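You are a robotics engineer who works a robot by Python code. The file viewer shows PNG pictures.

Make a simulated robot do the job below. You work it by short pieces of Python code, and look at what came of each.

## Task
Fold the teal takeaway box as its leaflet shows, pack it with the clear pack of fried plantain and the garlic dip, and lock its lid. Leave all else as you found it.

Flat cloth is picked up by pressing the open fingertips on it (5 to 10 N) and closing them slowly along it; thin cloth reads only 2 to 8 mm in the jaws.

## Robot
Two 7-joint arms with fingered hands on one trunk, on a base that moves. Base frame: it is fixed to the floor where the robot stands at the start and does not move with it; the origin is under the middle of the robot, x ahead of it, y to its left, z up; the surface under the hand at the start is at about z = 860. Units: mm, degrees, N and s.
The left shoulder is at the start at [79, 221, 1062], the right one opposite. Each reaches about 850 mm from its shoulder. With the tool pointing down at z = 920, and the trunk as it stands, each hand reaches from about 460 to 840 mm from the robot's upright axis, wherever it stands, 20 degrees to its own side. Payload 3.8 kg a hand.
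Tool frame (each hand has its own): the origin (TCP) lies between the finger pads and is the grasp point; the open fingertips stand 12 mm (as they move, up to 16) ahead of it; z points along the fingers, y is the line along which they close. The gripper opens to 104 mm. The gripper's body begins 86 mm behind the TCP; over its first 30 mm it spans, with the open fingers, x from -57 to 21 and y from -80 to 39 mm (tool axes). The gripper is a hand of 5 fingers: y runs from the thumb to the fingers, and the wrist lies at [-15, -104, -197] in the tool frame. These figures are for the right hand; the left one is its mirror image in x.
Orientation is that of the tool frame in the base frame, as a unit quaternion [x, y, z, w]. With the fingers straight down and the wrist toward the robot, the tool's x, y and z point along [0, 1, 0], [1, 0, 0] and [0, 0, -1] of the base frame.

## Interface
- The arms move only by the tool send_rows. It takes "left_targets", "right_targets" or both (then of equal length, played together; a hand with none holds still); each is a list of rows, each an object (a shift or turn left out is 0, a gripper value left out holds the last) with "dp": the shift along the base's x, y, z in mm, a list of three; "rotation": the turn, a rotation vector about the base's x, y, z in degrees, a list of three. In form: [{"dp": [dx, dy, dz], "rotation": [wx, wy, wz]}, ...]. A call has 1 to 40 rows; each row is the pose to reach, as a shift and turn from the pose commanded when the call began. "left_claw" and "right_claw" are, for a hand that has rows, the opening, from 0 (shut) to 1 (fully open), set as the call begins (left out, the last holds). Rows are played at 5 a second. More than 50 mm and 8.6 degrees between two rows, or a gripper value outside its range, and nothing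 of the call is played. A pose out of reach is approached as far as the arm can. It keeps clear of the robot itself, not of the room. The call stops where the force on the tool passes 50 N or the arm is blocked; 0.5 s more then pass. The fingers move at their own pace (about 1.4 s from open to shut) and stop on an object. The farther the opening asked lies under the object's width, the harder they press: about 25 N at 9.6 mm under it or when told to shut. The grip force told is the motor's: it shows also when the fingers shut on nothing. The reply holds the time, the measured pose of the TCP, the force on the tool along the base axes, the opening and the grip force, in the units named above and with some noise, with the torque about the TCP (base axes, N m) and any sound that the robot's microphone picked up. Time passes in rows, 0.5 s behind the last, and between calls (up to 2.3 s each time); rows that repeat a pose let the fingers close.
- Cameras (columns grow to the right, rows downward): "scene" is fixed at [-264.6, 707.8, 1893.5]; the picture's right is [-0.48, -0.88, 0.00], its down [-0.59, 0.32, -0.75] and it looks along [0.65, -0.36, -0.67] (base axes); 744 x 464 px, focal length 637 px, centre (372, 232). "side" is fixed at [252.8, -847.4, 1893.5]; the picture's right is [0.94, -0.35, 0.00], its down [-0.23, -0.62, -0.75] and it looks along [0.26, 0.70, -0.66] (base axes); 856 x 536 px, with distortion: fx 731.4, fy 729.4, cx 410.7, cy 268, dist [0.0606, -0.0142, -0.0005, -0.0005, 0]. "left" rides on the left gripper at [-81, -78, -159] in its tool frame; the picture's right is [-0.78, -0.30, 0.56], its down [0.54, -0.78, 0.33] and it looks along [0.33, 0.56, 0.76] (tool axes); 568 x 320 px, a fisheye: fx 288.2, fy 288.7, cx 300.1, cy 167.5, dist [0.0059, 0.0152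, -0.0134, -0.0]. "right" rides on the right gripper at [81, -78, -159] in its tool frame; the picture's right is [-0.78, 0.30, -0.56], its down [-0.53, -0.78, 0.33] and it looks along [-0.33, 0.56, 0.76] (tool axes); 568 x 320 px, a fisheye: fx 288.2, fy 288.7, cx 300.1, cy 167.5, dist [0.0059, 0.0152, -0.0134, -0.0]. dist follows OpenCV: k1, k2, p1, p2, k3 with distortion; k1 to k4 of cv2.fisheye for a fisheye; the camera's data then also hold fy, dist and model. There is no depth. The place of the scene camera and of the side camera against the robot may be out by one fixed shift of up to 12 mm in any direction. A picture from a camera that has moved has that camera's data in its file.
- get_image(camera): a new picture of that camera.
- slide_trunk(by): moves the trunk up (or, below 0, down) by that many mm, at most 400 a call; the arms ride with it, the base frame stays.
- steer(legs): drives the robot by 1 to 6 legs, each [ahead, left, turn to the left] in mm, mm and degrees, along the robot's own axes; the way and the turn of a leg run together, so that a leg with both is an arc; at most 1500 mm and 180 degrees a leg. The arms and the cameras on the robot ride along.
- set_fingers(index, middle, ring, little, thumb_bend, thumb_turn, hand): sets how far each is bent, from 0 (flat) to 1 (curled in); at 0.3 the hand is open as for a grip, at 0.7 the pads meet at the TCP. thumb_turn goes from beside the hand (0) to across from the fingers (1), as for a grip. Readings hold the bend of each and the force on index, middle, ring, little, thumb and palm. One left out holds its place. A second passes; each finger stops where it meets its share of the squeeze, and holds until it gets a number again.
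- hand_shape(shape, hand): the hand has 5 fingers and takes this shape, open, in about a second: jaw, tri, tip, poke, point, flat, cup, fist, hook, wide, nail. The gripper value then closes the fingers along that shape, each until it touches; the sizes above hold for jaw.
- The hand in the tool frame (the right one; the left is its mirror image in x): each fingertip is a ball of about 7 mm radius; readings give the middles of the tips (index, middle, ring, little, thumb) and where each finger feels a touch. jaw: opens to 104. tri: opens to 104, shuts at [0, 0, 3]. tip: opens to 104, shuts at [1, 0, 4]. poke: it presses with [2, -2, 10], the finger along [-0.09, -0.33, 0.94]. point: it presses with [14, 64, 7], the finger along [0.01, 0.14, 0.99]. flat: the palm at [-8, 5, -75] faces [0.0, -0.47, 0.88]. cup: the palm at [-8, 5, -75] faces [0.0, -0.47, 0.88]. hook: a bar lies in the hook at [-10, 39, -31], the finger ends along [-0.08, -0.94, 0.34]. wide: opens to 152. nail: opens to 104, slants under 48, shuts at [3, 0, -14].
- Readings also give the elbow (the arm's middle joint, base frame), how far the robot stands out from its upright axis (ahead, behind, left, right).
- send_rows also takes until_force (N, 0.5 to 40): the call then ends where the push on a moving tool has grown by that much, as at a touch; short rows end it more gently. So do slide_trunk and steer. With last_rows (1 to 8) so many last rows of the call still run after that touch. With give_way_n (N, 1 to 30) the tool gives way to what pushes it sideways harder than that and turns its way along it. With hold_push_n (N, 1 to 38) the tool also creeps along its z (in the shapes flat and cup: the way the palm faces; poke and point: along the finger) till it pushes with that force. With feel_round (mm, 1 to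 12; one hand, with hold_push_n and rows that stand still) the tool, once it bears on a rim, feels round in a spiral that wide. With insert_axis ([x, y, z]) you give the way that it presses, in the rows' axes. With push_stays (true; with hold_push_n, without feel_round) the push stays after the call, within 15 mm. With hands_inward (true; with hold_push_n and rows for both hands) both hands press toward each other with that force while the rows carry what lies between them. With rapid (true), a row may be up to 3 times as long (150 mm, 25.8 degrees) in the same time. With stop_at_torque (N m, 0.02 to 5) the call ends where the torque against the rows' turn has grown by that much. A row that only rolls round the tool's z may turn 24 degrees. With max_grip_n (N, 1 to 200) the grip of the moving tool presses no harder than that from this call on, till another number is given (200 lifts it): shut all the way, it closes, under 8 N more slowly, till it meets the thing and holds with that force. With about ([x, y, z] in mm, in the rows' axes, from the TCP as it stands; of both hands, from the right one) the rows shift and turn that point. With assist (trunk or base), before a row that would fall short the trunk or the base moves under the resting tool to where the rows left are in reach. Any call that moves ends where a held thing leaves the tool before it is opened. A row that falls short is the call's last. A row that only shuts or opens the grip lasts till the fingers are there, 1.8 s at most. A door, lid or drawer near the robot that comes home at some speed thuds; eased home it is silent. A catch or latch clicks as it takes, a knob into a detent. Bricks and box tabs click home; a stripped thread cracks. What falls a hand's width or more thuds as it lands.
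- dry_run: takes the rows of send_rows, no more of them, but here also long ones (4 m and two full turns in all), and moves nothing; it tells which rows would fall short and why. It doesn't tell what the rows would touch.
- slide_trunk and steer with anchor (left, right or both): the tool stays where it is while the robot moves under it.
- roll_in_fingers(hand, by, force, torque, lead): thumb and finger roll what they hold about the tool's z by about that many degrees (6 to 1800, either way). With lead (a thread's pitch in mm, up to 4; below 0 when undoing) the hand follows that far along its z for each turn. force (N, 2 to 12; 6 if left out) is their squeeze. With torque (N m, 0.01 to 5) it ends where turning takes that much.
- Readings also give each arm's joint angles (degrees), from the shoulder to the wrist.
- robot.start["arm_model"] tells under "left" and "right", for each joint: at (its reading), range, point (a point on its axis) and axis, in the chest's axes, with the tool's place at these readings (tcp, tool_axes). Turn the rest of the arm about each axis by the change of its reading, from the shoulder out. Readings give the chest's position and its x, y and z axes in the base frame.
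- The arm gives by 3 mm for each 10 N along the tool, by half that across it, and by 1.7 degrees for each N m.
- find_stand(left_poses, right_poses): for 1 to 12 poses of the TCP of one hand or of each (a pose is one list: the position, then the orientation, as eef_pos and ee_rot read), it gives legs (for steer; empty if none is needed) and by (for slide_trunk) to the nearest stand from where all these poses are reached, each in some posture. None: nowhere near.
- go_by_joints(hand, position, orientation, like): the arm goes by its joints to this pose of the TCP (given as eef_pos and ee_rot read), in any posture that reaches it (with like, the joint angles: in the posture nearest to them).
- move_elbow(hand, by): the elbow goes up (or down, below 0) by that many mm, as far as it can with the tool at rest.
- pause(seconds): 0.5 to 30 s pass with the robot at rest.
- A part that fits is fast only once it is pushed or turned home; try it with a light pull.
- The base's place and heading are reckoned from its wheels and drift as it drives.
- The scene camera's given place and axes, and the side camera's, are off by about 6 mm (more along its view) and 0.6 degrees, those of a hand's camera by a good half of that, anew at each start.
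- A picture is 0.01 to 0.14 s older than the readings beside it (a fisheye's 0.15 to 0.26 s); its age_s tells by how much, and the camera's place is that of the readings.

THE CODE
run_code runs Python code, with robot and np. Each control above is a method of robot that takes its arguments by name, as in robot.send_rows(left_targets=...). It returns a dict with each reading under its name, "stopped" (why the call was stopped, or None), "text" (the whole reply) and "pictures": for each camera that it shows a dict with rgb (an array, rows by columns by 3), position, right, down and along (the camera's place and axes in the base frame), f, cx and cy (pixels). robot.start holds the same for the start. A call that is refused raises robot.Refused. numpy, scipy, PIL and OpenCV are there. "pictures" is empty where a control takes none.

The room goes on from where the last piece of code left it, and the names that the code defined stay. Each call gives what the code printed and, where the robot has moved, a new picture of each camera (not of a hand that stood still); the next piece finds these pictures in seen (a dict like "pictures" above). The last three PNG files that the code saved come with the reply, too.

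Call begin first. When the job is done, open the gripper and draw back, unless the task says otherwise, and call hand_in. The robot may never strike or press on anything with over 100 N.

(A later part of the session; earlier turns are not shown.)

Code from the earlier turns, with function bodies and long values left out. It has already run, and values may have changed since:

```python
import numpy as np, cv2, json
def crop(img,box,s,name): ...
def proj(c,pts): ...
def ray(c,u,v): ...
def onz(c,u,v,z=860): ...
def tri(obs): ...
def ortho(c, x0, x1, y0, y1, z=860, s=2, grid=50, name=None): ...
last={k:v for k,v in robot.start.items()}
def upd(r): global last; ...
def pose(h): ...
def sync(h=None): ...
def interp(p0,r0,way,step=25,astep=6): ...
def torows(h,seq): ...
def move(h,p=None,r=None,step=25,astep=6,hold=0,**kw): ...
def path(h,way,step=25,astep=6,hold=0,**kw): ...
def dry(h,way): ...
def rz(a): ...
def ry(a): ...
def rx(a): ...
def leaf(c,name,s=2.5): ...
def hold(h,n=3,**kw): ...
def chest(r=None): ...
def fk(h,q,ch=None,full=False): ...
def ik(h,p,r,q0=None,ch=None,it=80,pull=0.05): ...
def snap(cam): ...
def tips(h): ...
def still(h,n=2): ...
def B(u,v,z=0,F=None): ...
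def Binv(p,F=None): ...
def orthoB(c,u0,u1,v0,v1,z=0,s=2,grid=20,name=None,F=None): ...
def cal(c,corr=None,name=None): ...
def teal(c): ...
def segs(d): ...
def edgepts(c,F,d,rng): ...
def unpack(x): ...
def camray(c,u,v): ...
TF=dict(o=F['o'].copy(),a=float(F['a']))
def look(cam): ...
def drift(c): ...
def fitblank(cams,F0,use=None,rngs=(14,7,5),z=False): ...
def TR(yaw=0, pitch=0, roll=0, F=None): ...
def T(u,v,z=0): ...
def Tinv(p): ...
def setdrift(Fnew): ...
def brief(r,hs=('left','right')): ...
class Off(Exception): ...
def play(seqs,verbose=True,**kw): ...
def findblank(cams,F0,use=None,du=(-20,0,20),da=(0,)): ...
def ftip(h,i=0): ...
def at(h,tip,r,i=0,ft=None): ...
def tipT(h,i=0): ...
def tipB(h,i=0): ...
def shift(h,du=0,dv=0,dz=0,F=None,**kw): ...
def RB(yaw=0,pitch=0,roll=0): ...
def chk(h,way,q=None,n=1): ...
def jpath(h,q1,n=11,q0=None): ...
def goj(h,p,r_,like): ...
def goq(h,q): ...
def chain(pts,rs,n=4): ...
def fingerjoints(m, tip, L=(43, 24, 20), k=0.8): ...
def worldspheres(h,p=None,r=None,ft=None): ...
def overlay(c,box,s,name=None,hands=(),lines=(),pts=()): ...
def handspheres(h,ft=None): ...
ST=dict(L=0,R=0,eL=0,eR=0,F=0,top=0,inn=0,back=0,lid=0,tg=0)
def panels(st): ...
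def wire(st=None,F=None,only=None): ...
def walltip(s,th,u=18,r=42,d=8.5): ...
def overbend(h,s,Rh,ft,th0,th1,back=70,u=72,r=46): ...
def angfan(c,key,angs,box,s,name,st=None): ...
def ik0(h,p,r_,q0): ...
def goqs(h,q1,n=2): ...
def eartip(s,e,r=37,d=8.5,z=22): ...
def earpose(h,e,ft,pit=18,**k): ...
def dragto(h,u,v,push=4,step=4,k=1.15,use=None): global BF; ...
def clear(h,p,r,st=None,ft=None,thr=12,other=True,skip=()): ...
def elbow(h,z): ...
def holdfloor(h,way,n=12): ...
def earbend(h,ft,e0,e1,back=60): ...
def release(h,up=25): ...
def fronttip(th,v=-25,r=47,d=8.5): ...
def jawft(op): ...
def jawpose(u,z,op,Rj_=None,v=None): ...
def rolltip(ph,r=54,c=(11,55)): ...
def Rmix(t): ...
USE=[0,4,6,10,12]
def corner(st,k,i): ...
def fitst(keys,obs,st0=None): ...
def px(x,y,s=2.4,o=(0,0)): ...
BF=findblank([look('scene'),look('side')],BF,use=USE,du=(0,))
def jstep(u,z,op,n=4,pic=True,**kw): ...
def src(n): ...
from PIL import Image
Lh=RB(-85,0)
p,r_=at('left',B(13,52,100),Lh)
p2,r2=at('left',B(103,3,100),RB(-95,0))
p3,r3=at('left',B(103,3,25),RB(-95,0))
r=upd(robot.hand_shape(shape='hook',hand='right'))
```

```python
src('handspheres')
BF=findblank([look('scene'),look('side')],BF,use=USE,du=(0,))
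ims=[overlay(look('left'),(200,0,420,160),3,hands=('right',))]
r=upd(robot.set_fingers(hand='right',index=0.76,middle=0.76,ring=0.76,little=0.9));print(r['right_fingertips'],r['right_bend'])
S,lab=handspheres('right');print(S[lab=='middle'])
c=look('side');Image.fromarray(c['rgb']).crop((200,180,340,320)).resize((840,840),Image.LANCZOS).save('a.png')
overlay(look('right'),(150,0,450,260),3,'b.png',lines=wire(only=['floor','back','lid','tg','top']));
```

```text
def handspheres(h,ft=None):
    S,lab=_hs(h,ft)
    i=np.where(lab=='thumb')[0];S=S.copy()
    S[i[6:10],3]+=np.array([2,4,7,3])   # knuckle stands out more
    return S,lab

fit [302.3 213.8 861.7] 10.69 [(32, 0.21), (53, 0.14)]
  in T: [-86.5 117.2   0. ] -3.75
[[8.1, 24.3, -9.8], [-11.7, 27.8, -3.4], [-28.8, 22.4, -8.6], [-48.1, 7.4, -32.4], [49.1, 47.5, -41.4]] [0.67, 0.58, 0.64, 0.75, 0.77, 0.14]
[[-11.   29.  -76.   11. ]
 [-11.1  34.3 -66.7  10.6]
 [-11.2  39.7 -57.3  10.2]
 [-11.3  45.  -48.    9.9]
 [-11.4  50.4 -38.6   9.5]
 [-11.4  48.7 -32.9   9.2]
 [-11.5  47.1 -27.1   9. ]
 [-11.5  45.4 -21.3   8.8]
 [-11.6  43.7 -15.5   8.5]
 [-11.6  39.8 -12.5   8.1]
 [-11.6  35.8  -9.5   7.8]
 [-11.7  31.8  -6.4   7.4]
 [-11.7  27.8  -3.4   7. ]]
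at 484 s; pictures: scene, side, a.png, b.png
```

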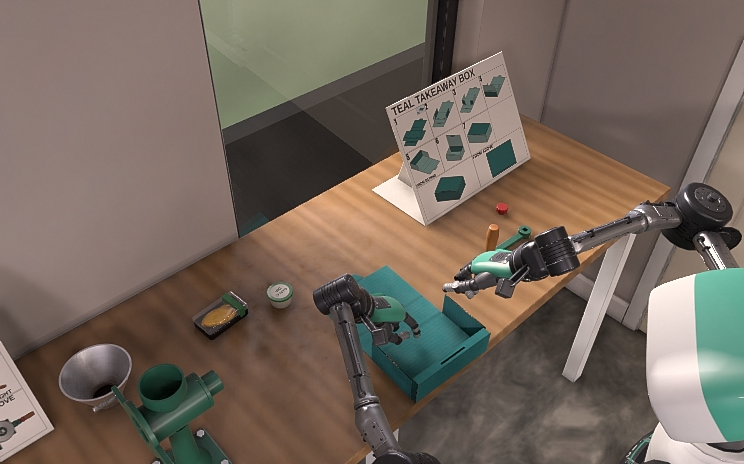

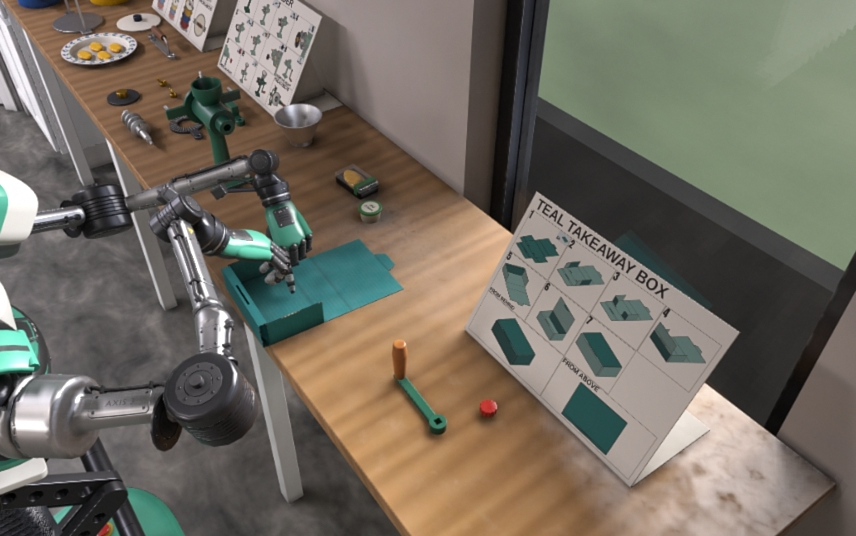

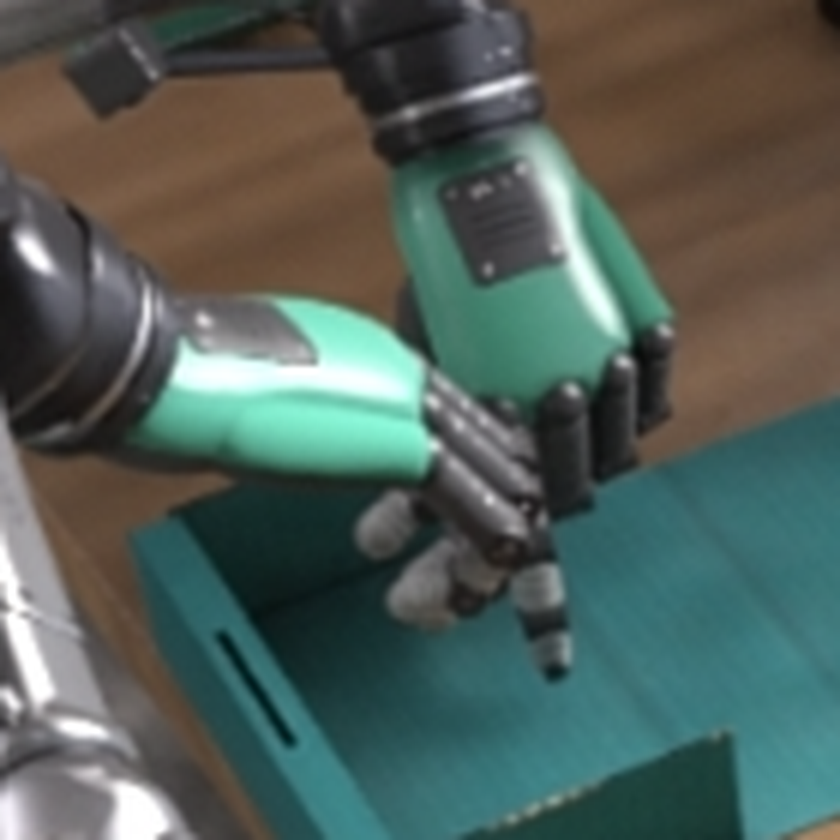

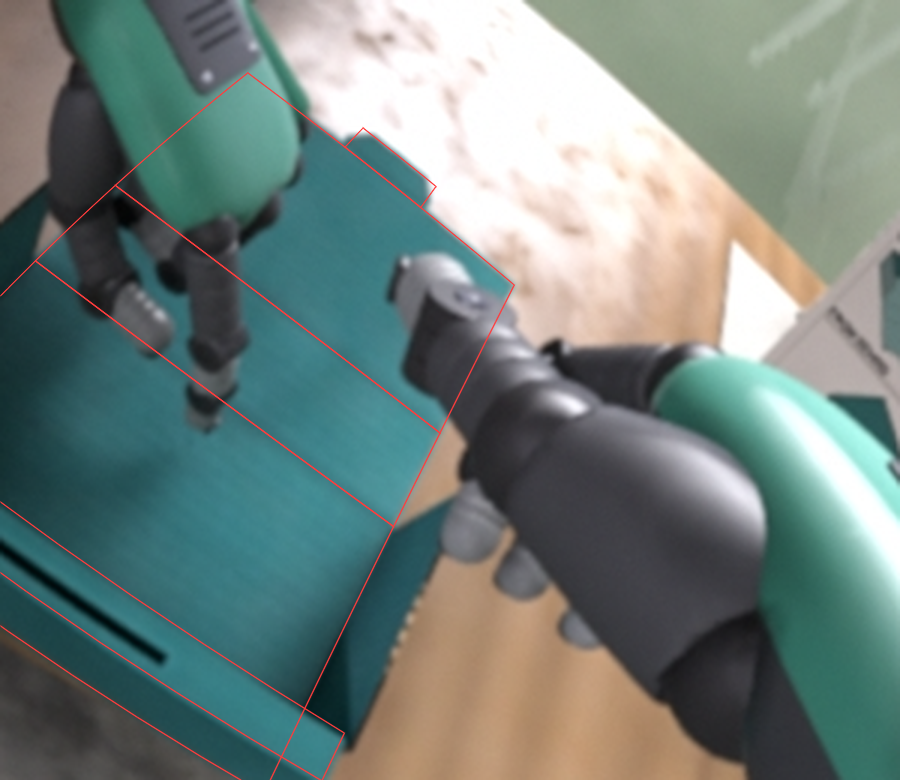

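```python
r=upd(robot.set_fingers(hand='right',index=0.76,middle=1,ring=1,little=1))
r=upd(robot.pause(seconds=1.5));print(r['right_fingertips'],r['right_bend'])
S,lab=handspheres('right');print(S[lab=='index']);print(S[lab=='middle']);print(S[lab=='thumb'])
overlay(look('right'),(150,0,450,260),3,'b.png',hands=('right',));
for yaw in (0,15,30):
  for pitch in (0,-10):
    p,r_=at('right',B(345-45,0,10),RB(yaw,pitch));print(yaw,pitch,end=' ');ik0('right',p,r_,last['right_joint angles'])
print([ (j['range']) for j in robot.start['arm_model']['right']['joints']] if 'joints' in robot.start['arm_model']['right'] else robot.start['arm_model']['right'].keys())
```

```text
[[5.9, -1.4, -5.2], [-9.9, -12.3, -35.5], [-23.6, -14.1, -41.1], [-40.2, -9.1, -59.1], [49.1, 47.5, -41.4]] [0.75, 0.88, 0.89, 0.94, 0.77, 0.14]
[[  8.   27.  -77.   11. ]
 [  7.7  27.7 -66.3  10.6]
 [  7.5  28.4 -55.6  10.2]
 [  7.2  29.1 -44.8   9.9]
 [  6.9  29.7 -34.1   9.5]
 [  6.8  26.4 -29.1   9.2]
 [  6.6  23.1 -24.1   9. ]
 [  6.5  19.8 -19.1   8.8]
 [  6.3  16.5 -14.1   8.5]
 [  6.2  12.  -11.9   8.1]
 [  6.1   7.5  -9.7   7.8]
 [  6.    3.1  -7.4   7.4]
 [  5.9  -1.4  -5.2   7. ]]
[[-11.   29.  -76.   11. ]
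 [-10.8  28.5 -65.2  10.6]
 [-10.7  28.1 -54.4  10.2]
 [-10.5  27.6 -43.5   9.9]
 [-10.4  27.2 -32.7   9.5]
 [-10.3  21.5 -30.6   9.2]
 [-10.2  15.8 -28.5   9. ]
 [-10.1  10.2 -26.4   8.8]
 [-10.    4.5 -24.3   8.5]
 [-10.    0.3 -27.1   8.1]
 [ -9.9  -3.9 -29.9   7.8]
 [ -9.9  -8.1 -32.7   7.4]
 [ -9.9 -12.3 -35.5   7. ]]
[[   2.   -42.  -100.    20. ]
 [   7.7  -31.2  -92.9   18.5]
 [  13.3  -20.5  -85.9   17. ]
 [  19.    -9.7  -78.8   15.5]
 [  24.7    1.1  -71.8   14. ]
 [  28.2    7.7  -67.4   13. ]
 [  31.7   14.4  -63.1   14. ]
 [  35.1   21.   -58.8   15. ]
 [  38.6   27.6  -54.4   17. ]
 [  41.2   32.6  -51.2   12.4]
 [  43.9   37.6  -47.9    8.8]
 [  46.5   42.5  -44.7    8.1]
 [  49.1   47.5  -41.4    7.5]]
0 0 [ 96.6  -5.4 -95.2  21.2  70.8 -54.1  38.8] 20.8 0.5 elbow [-212.3  -42.7  223.3]
0 -10 [ 96.2  -4.4 -90.4  21.2  73.4 -63.5  33.7] 55.2 0.9 elbow [-211.3  -47.5  223.7]
15 0 [ 95.8  -3.  -92.   21.2  79.7 -49.7  17.3] 22.6 0.7 elbow [-210.3  -54.9  220.9]
15 -10 [ 95.5  -3.  -88.3  21.2  79.3 -60.8  15.1] 59.9 1.1 elbow [-210.3  -55.   221. ]
30 0 [ 94.1  -0.8 -85.7  21.2  87.2 -49.7  -5.6] 34.3 1.1 elbow [-209.3  -65.9  215.3]
30 -10 [ 94.6  -1.7 -85.3  21.2  85.1 -60.6  -3.9] 69.1 1.4 elbow [-209.6  -61.6  218.1]
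dict_keys(['at', 'range', 'point', 'axis', 'slides', 'tcp', 'tool_axes'])
at 486 s; pictures: scene, right, side, b.png
```

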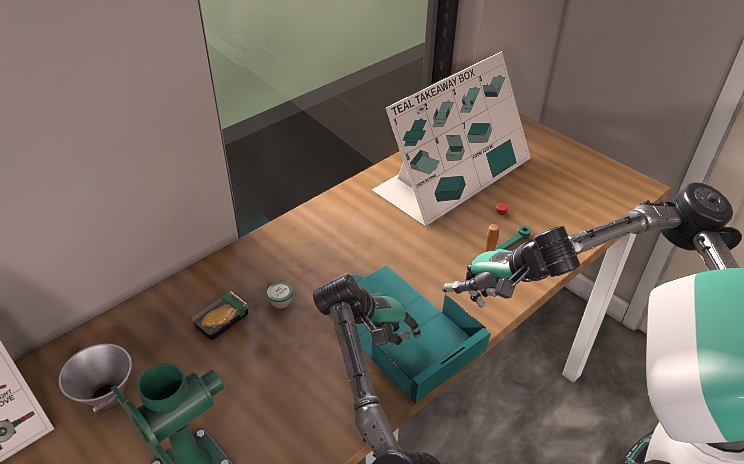

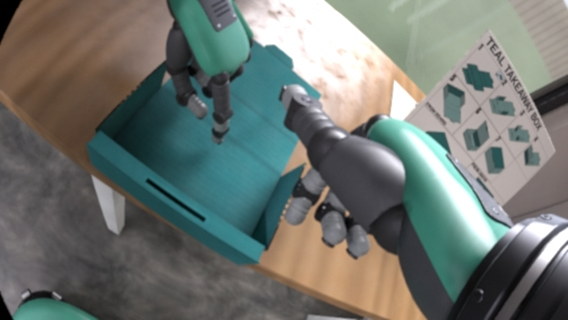

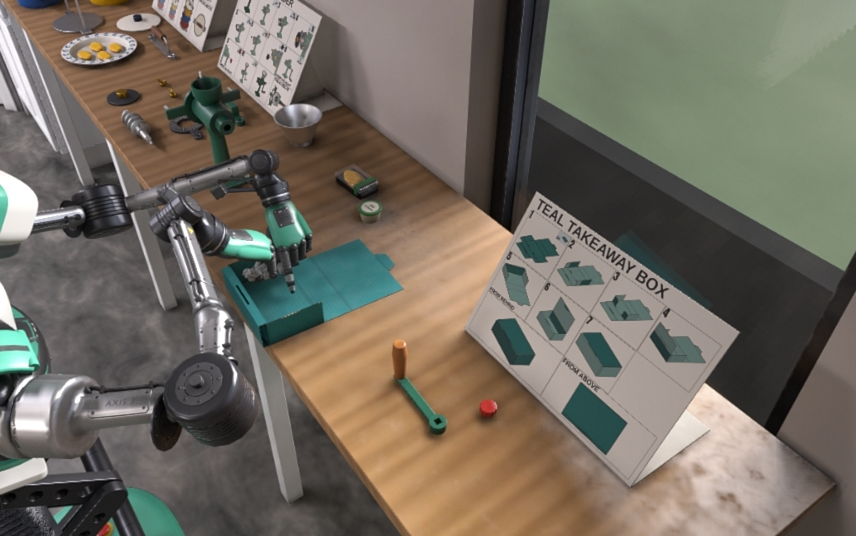

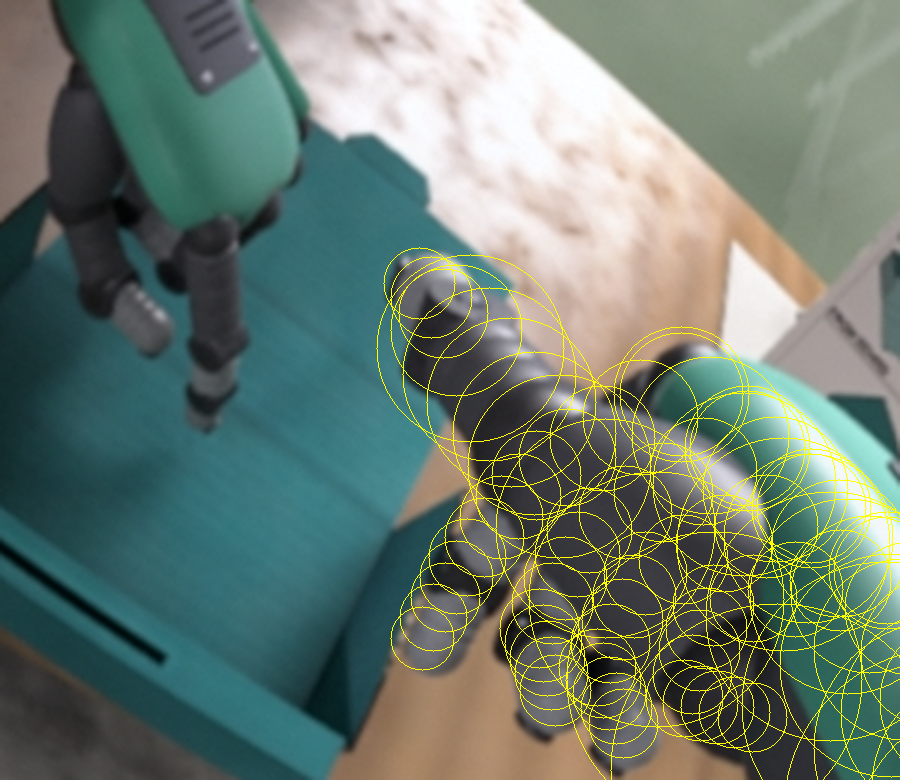

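```python
r=upd(robot.set_fingers(hand='right',index=0.76,middle=1,ring=1,little=1));print(r['right_fingertips'],r['right_bend'])
Lh=RB(-90,8)
p,r_=at('left',B(90,0,14),Lh);print(clear('left',p,r_))
holdfloor('left',[(p,r_)],n=4)
sync('left')
dragto('left',-130,117,push=4,use=USE)
print(Tinv(BF['o']),BF['a']-TF['a'])
overlay(look('right'),(0,0,450,300),2.4,'b.png',lines=wire(only=['floor','back','lid','tg','top']));
```

```text
[[5.5, -5.6, -5.0], [-9.6, -14.6, -49.4], [-23.9, -16.7, -58.0], [-39.1, -10.2, -66.6], [49.1, 47.5, -41.4]] [0.76, 0.96, 0.97, 1.0, 0.77, 0.14]
['floor:index12 7', 'L:thumb3 -6', 'TABLE:index12 9']
t=492.1 stopped=None
  left T=[ 21.7 173.7  -3.9] F=[-0.8  0.4  5.1] M=[-0.2, -0.03, 0.01] open=95.9 ff=[4.2, 0.1, 0.1, 0.0, 1.0, 0.1]
  >left_mean force: [0.04, -0.34, 3.12]
  >left_still pressing with: 4
  >left_touch: [[-13.8, 61.7, 4.7], -, -, -, [-9.8, -32.2, -65.1]]
  >right_mean force: [0.13, -0.2, 0.3]
hold at [91.4  2.   4.7]
t=495.2 stopped=None
  left T=[-28.4 171.9  -2.7] F=[ 1.7 -0.2  4.3] M=[-0.25, 0.02, 0.11] open=0.0 ff=[4.2, 0.0, 0.0, 0.0, 0.0, 0.1]
  >left_touch: [[-14.5, 62.2, 5.7], -, -, -, -]
fit [257.  215.4 861.7] 6.06 [(45, 0.2), (56, 0.16)]
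  in T: [-130.  130.    0.] -8.38
tip in blank [86.2 -6.9  5.8]
[-130.  130.    0.] -8.381584385286303
at 495 s; pictures: scene, left, side, b.png
```

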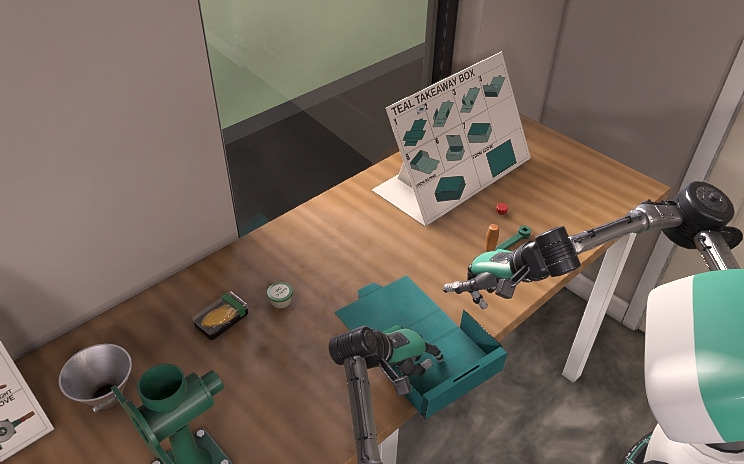

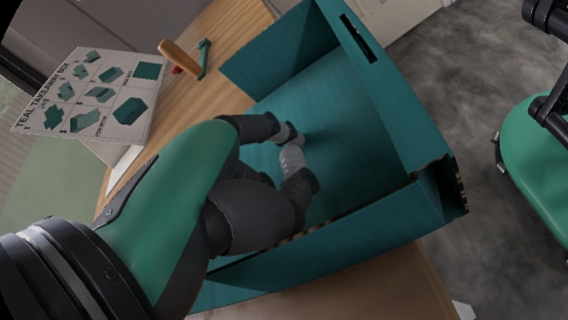

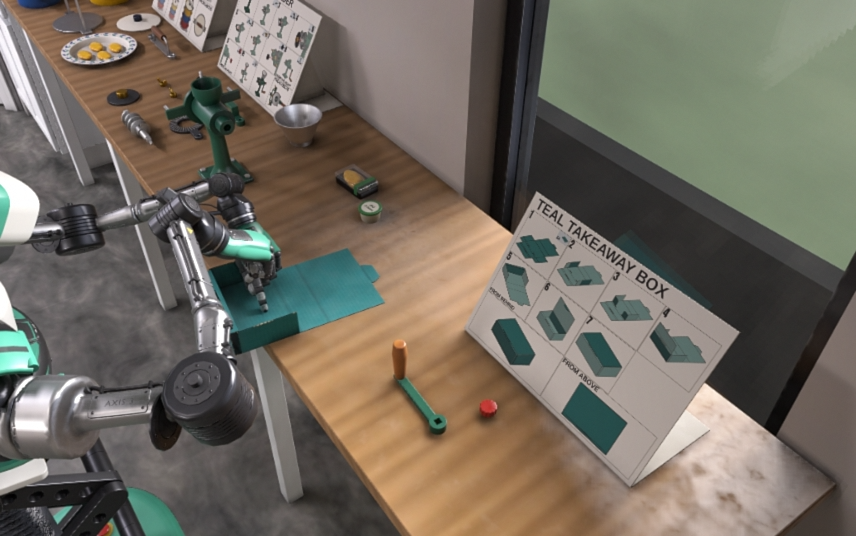

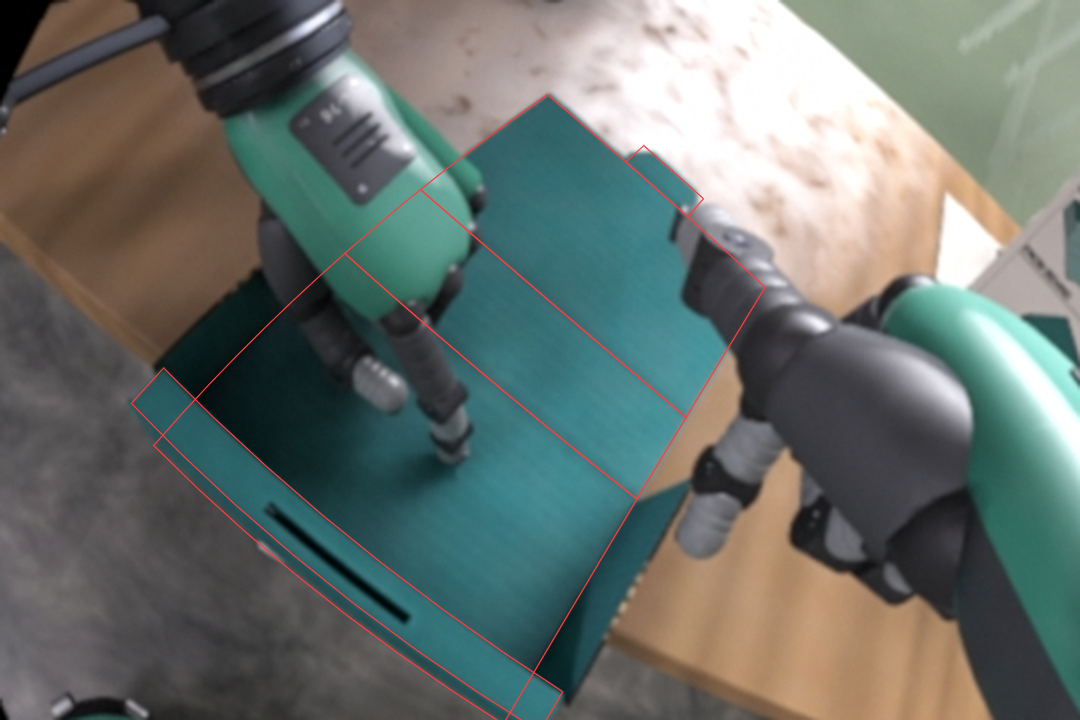

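```python
release('left',15)
BF=findblank([look('scene'),look('side')],BF,use=USE,du=(0,))
am=robot.start['arm_model']['right'];print(am['range'])
for yaw in (0,15):
  for pitch in (0,10):
    p,r_=at('right',B(355,0,10),RB(yaw,pitch));print(yaw,pitch,end=' ');ik0('right',p,r_,last['right_joint angles'])
for yaw in (-90,-75):
  for v in (-10,-25):
    p,r_=at('left',B(31,v,6),RB(yaw,0));print(yaw,v,clear('left',p,r_,thr=15),end=' ');ik0('left',p,r_,last['left_joint angles'])
for yaw in (-20,-45,-70):
    p,r_=at('left',B(270,50,6),RB(yaw,0));print(yaw,clear('left',p,r_,thr=15,other=worldspheres('right',*at('right',B(305,0,18),RB(10,5)))[0]),end=' ');ik0('left',p,r_,last['left_joint angles'])
```

```text
fit [254.9 216.7 861.7] 5.77 [(45, 0.16), (57, 0.14)]
  in T: [-131.8  131.8    0. ] -8.66
[[-66.0, 170.0], [-23.0, 147.0], [-147.0, 147.0], [2.0, 144.0], [-164.0, 164.0], [-115.0, 115.0], [-172.0, 172.0]]
0 0 [ 97.2  -4.3 -96.4  21.2  70.  -55.6  43.1] 26.0 0.5 elbow [-209.5  -48.4  221.7]
0 10 [ 95.5  -0.8 -92.2  30.2  52.2 -51.3  54.9] 0.0 0.0 elbow [-207.4  -66.2  215.1]
15 0 [ 96.6  -2.  -93.8  21.2  78.8 -50.4  22.4] 26.3 0.8 elbow [-207.8  -60.1  219.6]
15 10 [ 94.9   4.8 -89.8  34.7  61.4 -43.4  35.8] 0.0 0.0 elbow [-205.7  -94.7  212.8]
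-90 -10 ['floor:index12 -1', 'L:thumb3 10', 'eL:thumb8 2', 'F:thumb8 13', 'top:thumb6 2', 'inn:thumb8 -6'] [ 60.3  31.1 -43.2  97.   85.4 -89.3 -48.4] 0.0 0.0 elbow [-286.6  476.1   90.5]
-90 -25 ['floor:index12 -1', 'eL:thumb6 7', 'F:thumb8 13', 'top:thumb6 2', 'inn:thumb8 -6'] [ 60.8  29.4 -44.3  97.   84.4 -88.7 -46.9] 0.0 0.0 elbow [-282.5  468.2   89.5]
-75 -10 ['floor:index12 -1', 'L:thumb3 12', 'eL:thumb7 -11', 'F:thumb8 -1', 'top:thumb5 -13', 'inn:thumb8 -14'] [ 55.3  36.8 -41.7 108.4  79.3 -82.5 -31.3] 0.0 0.0 elbow [-310.9  501.9   83.7]
-75 -25 ['floor:index12 -1', 'eL:thumb5 -10', 'F:thumb8 -1', 'top:thumb5 -13', 'inn:thumb8 -14'] [ 56.   35.  -43.1 108.3  77.9 -82.3 -29.6] 0.0 0.0 elbow [-305.5  493.7   82.1]
-20 ['lid:index12 -1', 'TABLE:index12 1', 'HAND:wrist0 8'] [ 69.3  21.3 -47.8  78.2  46.6 -72.4  10.6] 0.0 0.0 elbow [-249.4  428.3  113.9]
-45 ['lid:index12 -1', 'TABLE:index12 1'] [ 75.1  17.7 -45.1  59.   66.4 -71.8 -28.5] 0.0 0.0 elbow [-233.   411.8  138.9]
-70 ['lid:index12 -1', 'TABLE:index12 1'] [ 89.1   4.8 -45.6  21.2  79.1 -79.9 -70.7] 18.6 1.0 elbow [-207.5  346.   204.2]
at 497 s; pictures: scene, left, side
```

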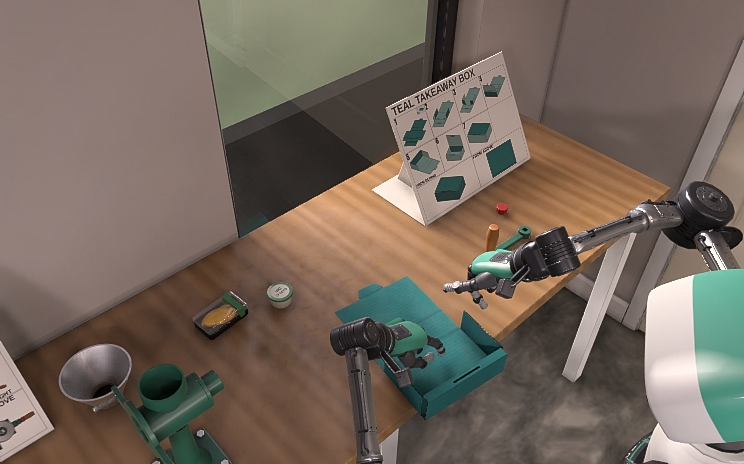

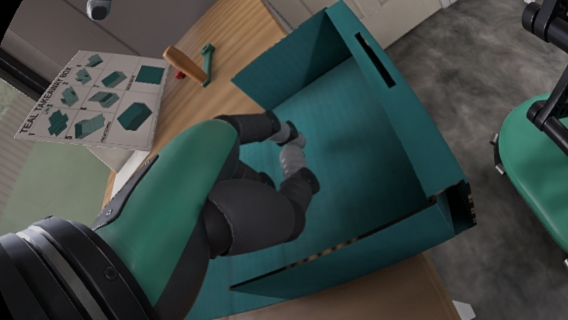

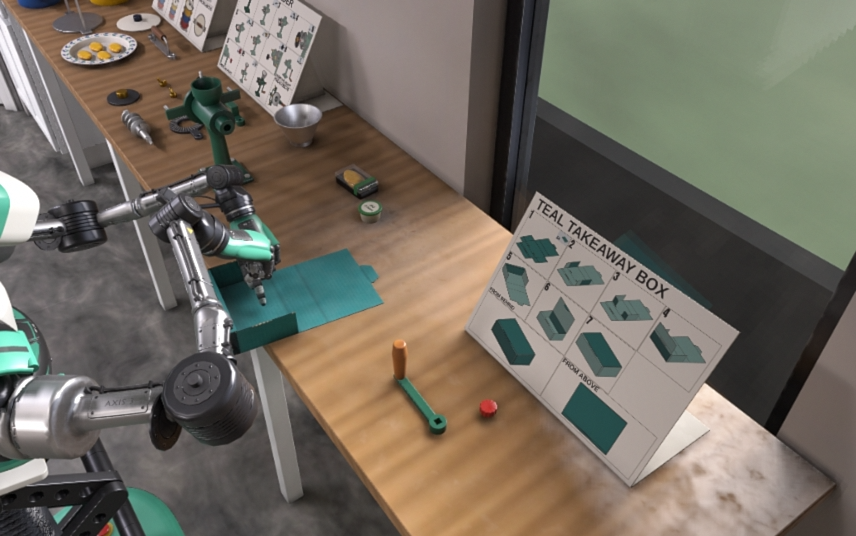

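```python
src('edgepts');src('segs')
r=move('left',*at('left',B(70,60,130),RB(-90,0)),step=20,hold=1,verbose=False)
r=move('right',*at('right',B(170,-40,130),RB(10,5)),step=20,hold=3,verbose=False)
upd(robot.pause(seconds=0.6))
c0=look('right');F0=findblank([c0],BF,use=USE,du=(0,))
overlay(c0,(0,0,450,300),2.4,'a.png',lines=wire(only=['floor','back','lid','tg','top']));
pr0=pose('right')
r=upd(robot.steer(legs=[[65,0,0]]));sync();print(r['stopped'],r['robot x, y, heading'] if 'robot x, y, heading' in r else [l for l in r['text'].split('\n') if 'heading' in l])
r=move('right',*pr0,step=20,hold=3,verbose=False)
upd(robot.pause(seconds=0.6))
c1=look('right');F1=findblank([c1],F0,use=USE,du=(0,))
overlay(c1,(0,0,450,300),2.4,'b.png',lines=wire(only=['floor','back','lid','tg','top']));
print(Binv(F1['o'])-Binv(F0['o']),F1['a']-F0['a'])
```

```text
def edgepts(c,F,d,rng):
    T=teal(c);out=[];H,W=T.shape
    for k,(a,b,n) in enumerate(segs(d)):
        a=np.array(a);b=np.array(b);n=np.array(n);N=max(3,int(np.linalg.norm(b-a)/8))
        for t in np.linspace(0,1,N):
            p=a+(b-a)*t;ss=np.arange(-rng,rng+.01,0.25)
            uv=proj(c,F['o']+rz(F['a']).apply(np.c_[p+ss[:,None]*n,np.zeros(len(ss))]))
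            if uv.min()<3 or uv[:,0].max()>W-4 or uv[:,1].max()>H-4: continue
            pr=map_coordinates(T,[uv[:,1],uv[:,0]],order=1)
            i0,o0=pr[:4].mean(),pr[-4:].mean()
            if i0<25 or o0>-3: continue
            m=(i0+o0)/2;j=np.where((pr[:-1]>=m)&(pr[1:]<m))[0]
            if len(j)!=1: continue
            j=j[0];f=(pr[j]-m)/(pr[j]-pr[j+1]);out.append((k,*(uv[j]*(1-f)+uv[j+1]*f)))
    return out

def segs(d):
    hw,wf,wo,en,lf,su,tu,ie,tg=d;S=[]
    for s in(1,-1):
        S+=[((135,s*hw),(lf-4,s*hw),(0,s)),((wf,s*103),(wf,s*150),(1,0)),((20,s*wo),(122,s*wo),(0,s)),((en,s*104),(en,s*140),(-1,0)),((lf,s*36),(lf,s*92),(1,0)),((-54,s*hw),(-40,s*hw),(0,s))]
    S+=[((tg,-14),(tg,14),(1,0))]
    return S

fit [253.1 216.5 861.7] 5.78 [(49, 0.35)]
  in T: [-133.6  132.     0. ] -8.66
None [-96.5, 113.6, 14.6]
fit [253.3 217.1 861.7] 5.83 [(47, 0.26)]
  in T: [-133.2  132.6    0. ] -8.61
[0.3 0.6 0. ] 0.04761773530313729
at 505 s; pictures: scene, right, left, side, a.png, b.png
```

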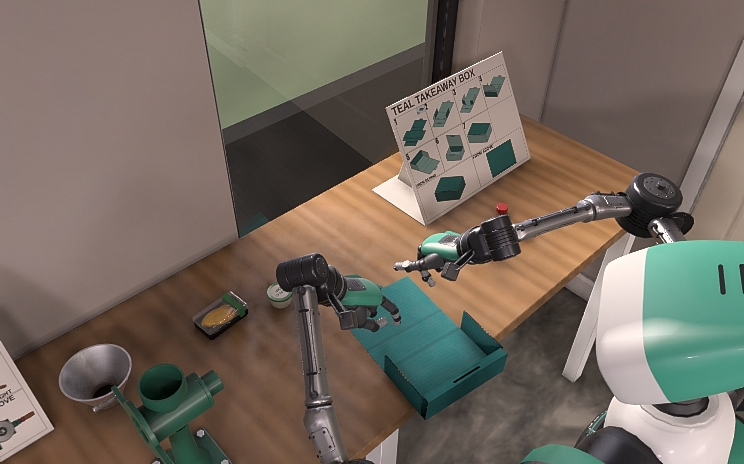

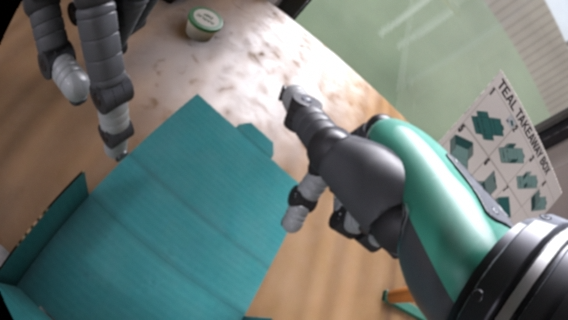

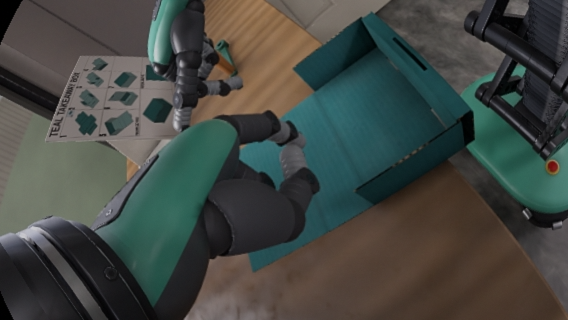

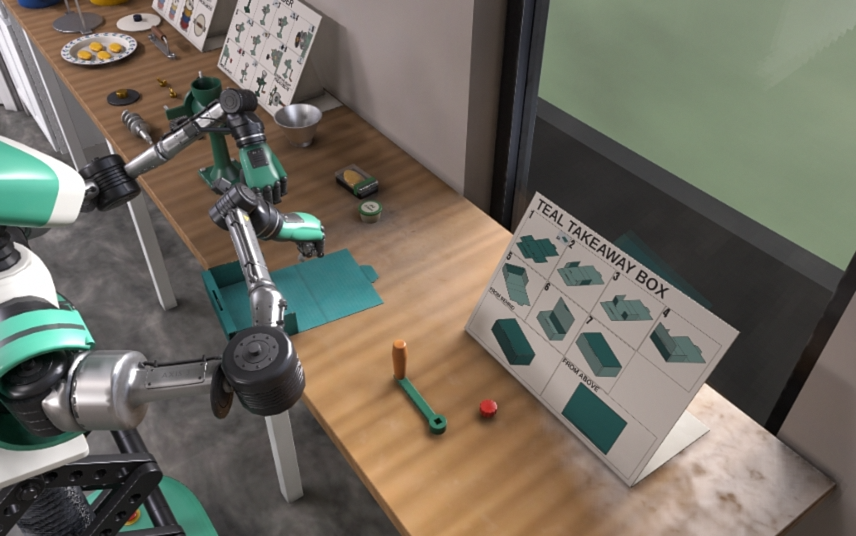

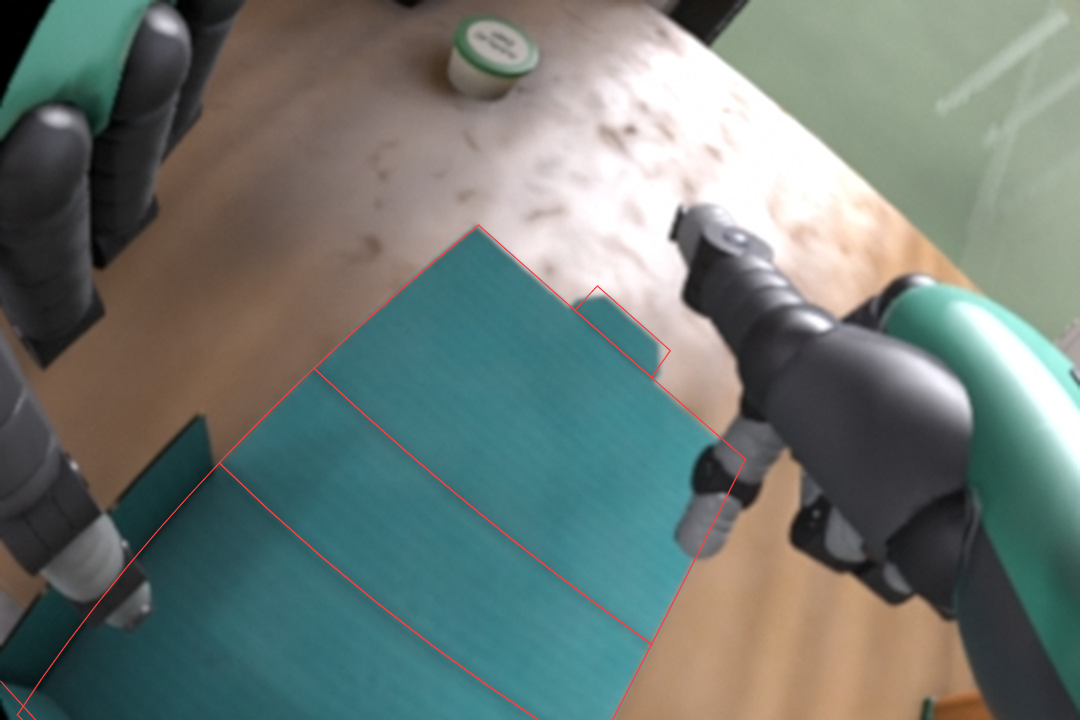

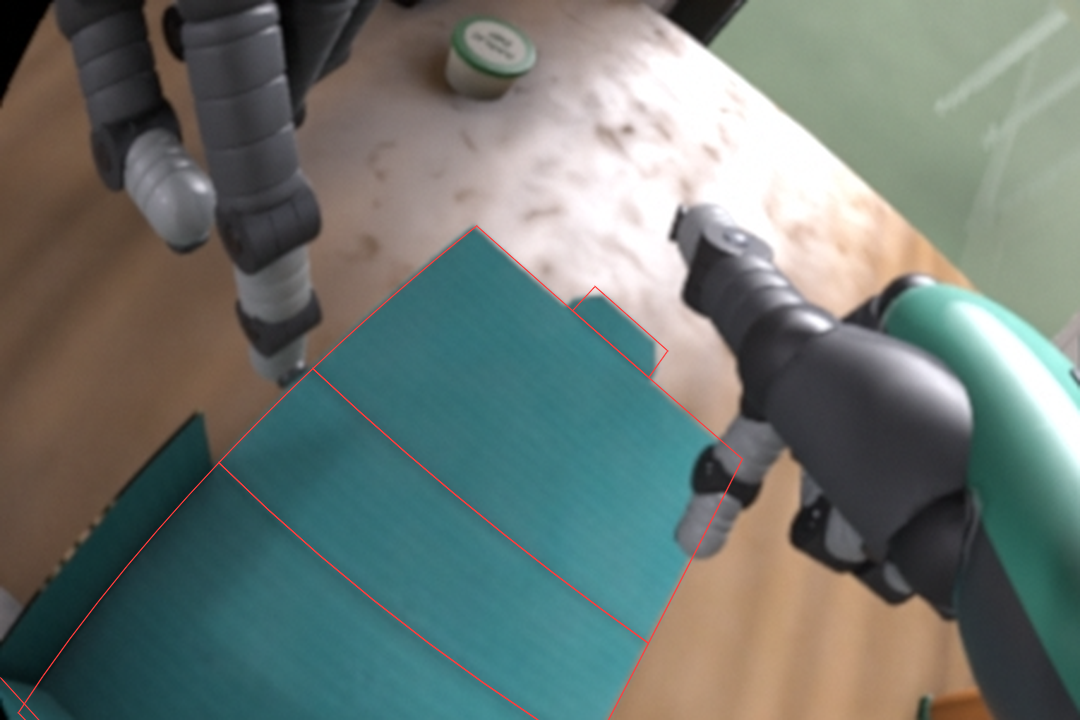

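```python
Rk=RB(10,3)
way=[at('right',B(362,-8,90),Rk),at('right',B(362,-8,12),Rk)]
for w in way: print(clear('right',*w)); ik0('right',*w,last['right_joint angles'])
r=path('right',way,step=20,hold=2);print(tipB('right'))
for yaw in (-95,-105,-115):
  for roll in (0,-10,10):
    p,r_=at('left',B(35,-22,6),RB(yaw,0,roll));print(yaw,roll,clear('left',p,r_,thr=15),end=' ');ik0('left',p,r_,last['left_joint angles'])
overlay(look('right'),(150,60,450,300),3.2,'b.png',lines=wire(only=['lid','tg']));
```

```text
[]
[102.   16.4 -87.   58.6  61.4 -64.2  46.7] 0.0 0.0 elbow [-145.1 -152.3  256.6]
['TABLE:index12 7']
[ 95.7  16.1 -90.3  58.   57.  -57.4  50.6] 0.0 0.0 elbow [-145.8 -150.9  223.1]
t=508.3 stopped=None
  right T=[230.   62.6   9.8] F=[-0.2 -0.3  0. ] M=[0.03, 0.0, 0.01] open=63.2 ff=[0.1, 0.1, 0.0, 0.1, 0.1, 0.0]
  >left_mean force: [-0.27, -0.27, -0.18]
  >right_mean force: [0.05, 0.44, 0.04]
[361.4  -9.5  14.5]
-95 0 ['floor:index12 -1', 'eL:thumb8 14', 'top:thumb8 10', 'inn:thumb8 2', 'TABLE:index12 14'] [ 55.1  32.8 -43.4 108.1  85.2 -89.6 -45.4] 0.0 0.0 elbow [-239.9  485.3   80.6]
-95 -10 ['floor:index12 -1', 'top:thumb8 15', 'inn:index12 3', 'TABLE:index12 14'] [ 58.1  28.8 -44.9  99.3  89.7 -95.4 -43.3] 0.0 0.0 elbow [-224.5  466.4   84.4]
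-95 10 ['floor:index12 -1', 'eL:thumb8 8', 'top:index3 4', 'inn:thumb8 -4', 'TABLE:index12 14'] [ 51.3  36.9 -41.9 116.4  80.1 -83.4 -47.8] 0.0 0.0 elbow [-258.2  503.5   76.7]
-105 0 ['floor:index12 -1', 'top:index4 15', 'inn:index12 3', 'TABLE:index12 14'] [ 58.6  28.6 -45.  101.   88.1 -94.6 -55.3] 0.0 0.0 elbow [-222.9  465.3   85.6]
-105 -10 ['floor:index12 -1', 'inn:index12 3', 'TABLE:index12 14'] [  61.9   24.   -46.9   91.7   91.2 -100.7  -52.6] 0.0 0.0 elbow [-207.2  443.3   91.9]
-105 10 ['floor:index12 -1', 'top:index3 7', 'inn:index8 3', 'TABLE:index12 14'] [ 54.3  32.9 -42.8 109.6  84.4 -88.  -58.5] 0.0 0.0 elbow [-242.2  485.9   78.5]
-115 0 ['floor:index12 -1', 'inn:index12 3', 'TABLE:index12 14'] [ 62.   24.1 -46.9  93.8  90.  -99.5 -64.8] 0.0 0.0 elbow [-206.8  443.5   92.6]
-115 -10 ['floor:index12 -1', 'inn:index12 3', 'TABLE:index12 14'] [  65.8   19.4  -49.5   84.2   92.3 -105.6  -61.8] 0.0 0.0 elbow [-191.5  419.7  102.7]
-115 10 ['floor:index12 -1', 'top:index3 10', 'inn:index12 3', 'TABLE:index12 14'] [ 57.7  28.7 -44.2 102.5  87.6 -93.  -68.5] 0.0 0.0 elbow [-225.7  466.4   82.8]
at 508 s; pictures: scene, right, side, b.png
```

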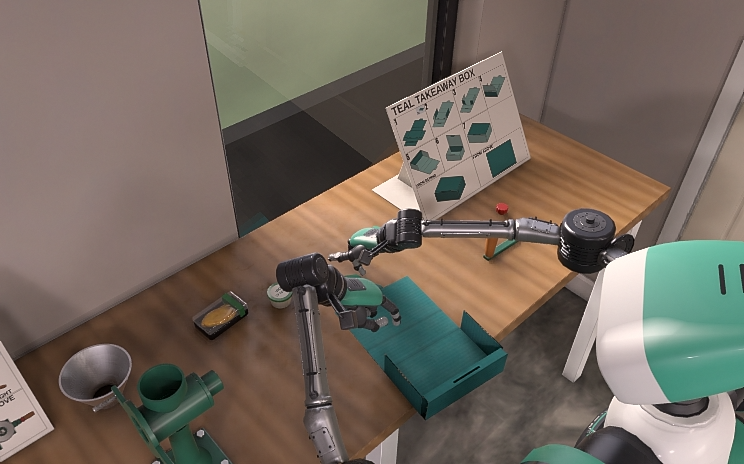

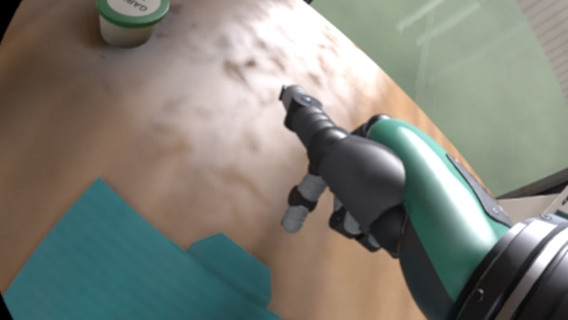

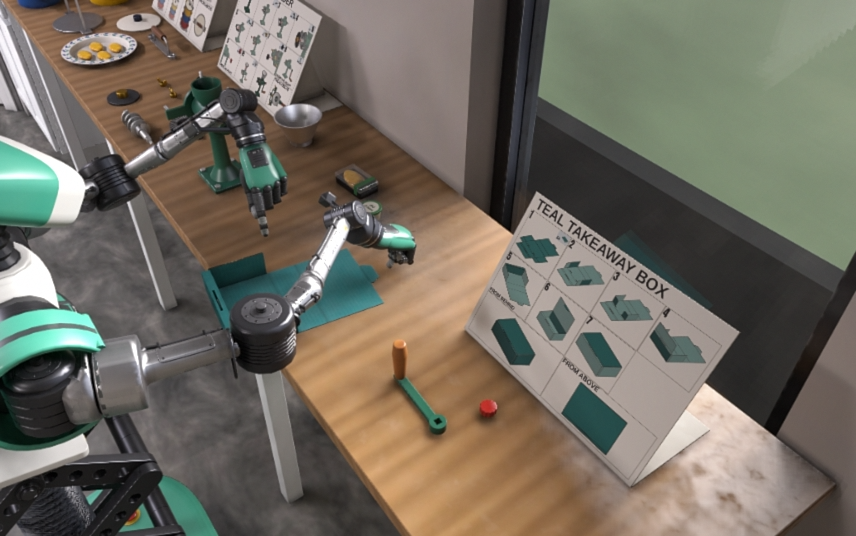

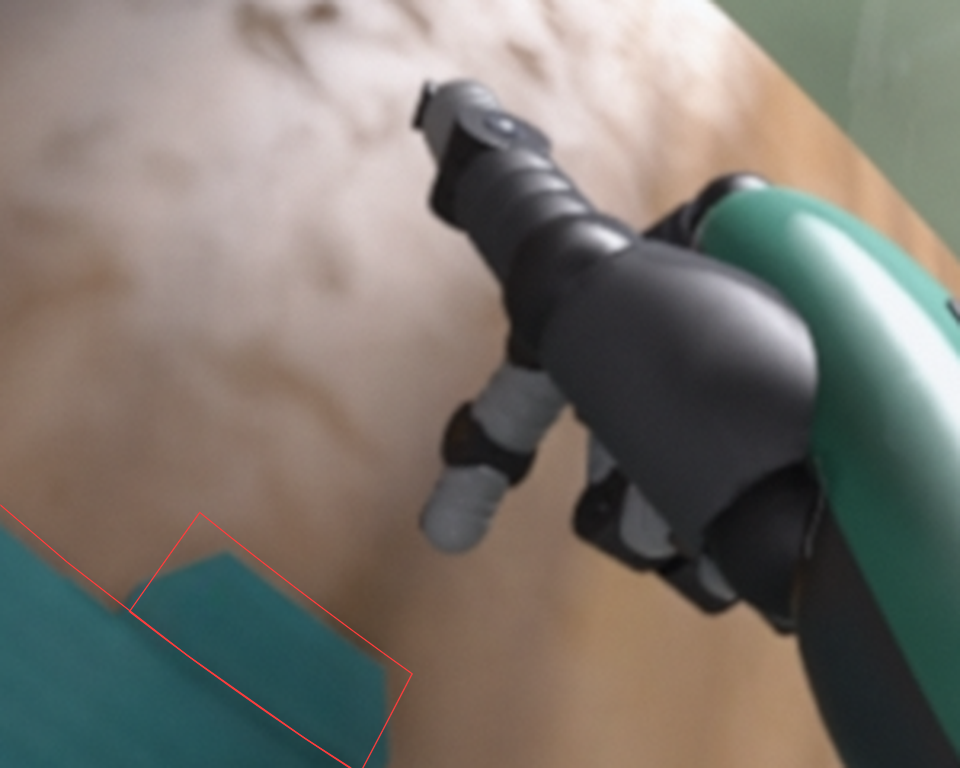

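```python
ST.update(top=90,inn=90)
BF=dict(o=B(-1,0.3,0),a=BF['a'])
Lh=RB(-105,0)
way=[at('left',B(40,-22,115),Lh),at('left',B(34,-22,40),Lh),at('left',B(33,-22,12),Lh)]
for w in way: print(clear('left',*w))
r=path('left',way,step=18,hold=2);print(tipB('left'))
z0=tipB('left')[2]
r=shift('left',dz=6.5-z0,step=1.5,hold=2);print(tipB('left'))
ims=[overlay(look('right'),(100,120,400,320),3,lines=wire(only=['lid','tg']))]
r=shift('left',dz=-2,step=0.7,hold=3);print(tipB('left'))
ims+=[overlay(look('right'),(100,120,400,320),3,lines=wire(only=['lid','tg']))]
Image.fromarray(np.vstack(ims)).save('a.png')
```

```text
[]
['top:index9 10', 'inn:index12 10']
['floor:index12 5', 'top:index4 12', 'inn:index12 9']
t=511.9 stopped=None
  left T=[-66.8 156.3  11.6] F=[-0.  -0.2 -1.1] M=[-0.01, 0.0, 0.0] open=95.9 ff=[0.0, 0.0, 0.0, 0.0, 0.0, 0.1]
  >left_mean force: [0.62, -0.03, -0.23]
  >right_mean force: [0.11, -0.13, 0.0]
[ 32.1 -23.2  11.9]
t=513.2 stopped=None
  left T=[-65.9 156.8   5.6] F=[ 0.1 -0.2  0.2] M=[-0.02, 0.01, 0.02] open=95.9 ff=[0.1, 0.0, 0.0, 0.0, 0.0, 0.1]
  >left_mean force: [-0.07, 0.14, 0.19]
  >right_mean force: [-0.16, -0.04, 0.08]
[ 32.9 -22.5   5.9]
t=514.5 stopped=None
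  left T=[-65.9 156.3   5. ] F=[0.3 0.7 1.8] M=[-0.04, 0.01, -0.03] open=0.0 ff=[1.0, 0.0, 0.1, 0.0, 0.0, 0.1]
  >left_mean force: [-0.48, 0.05, 0.72]
  >left_touch: [[-13.1, 63.0, 6.8], -, -, -, -]
  >right_mean force: [-0.09, -0.05, 0.05]
[ 33.6 -23.8   4.8]
at 515 s; pictures: scene, left, side, a.png
```

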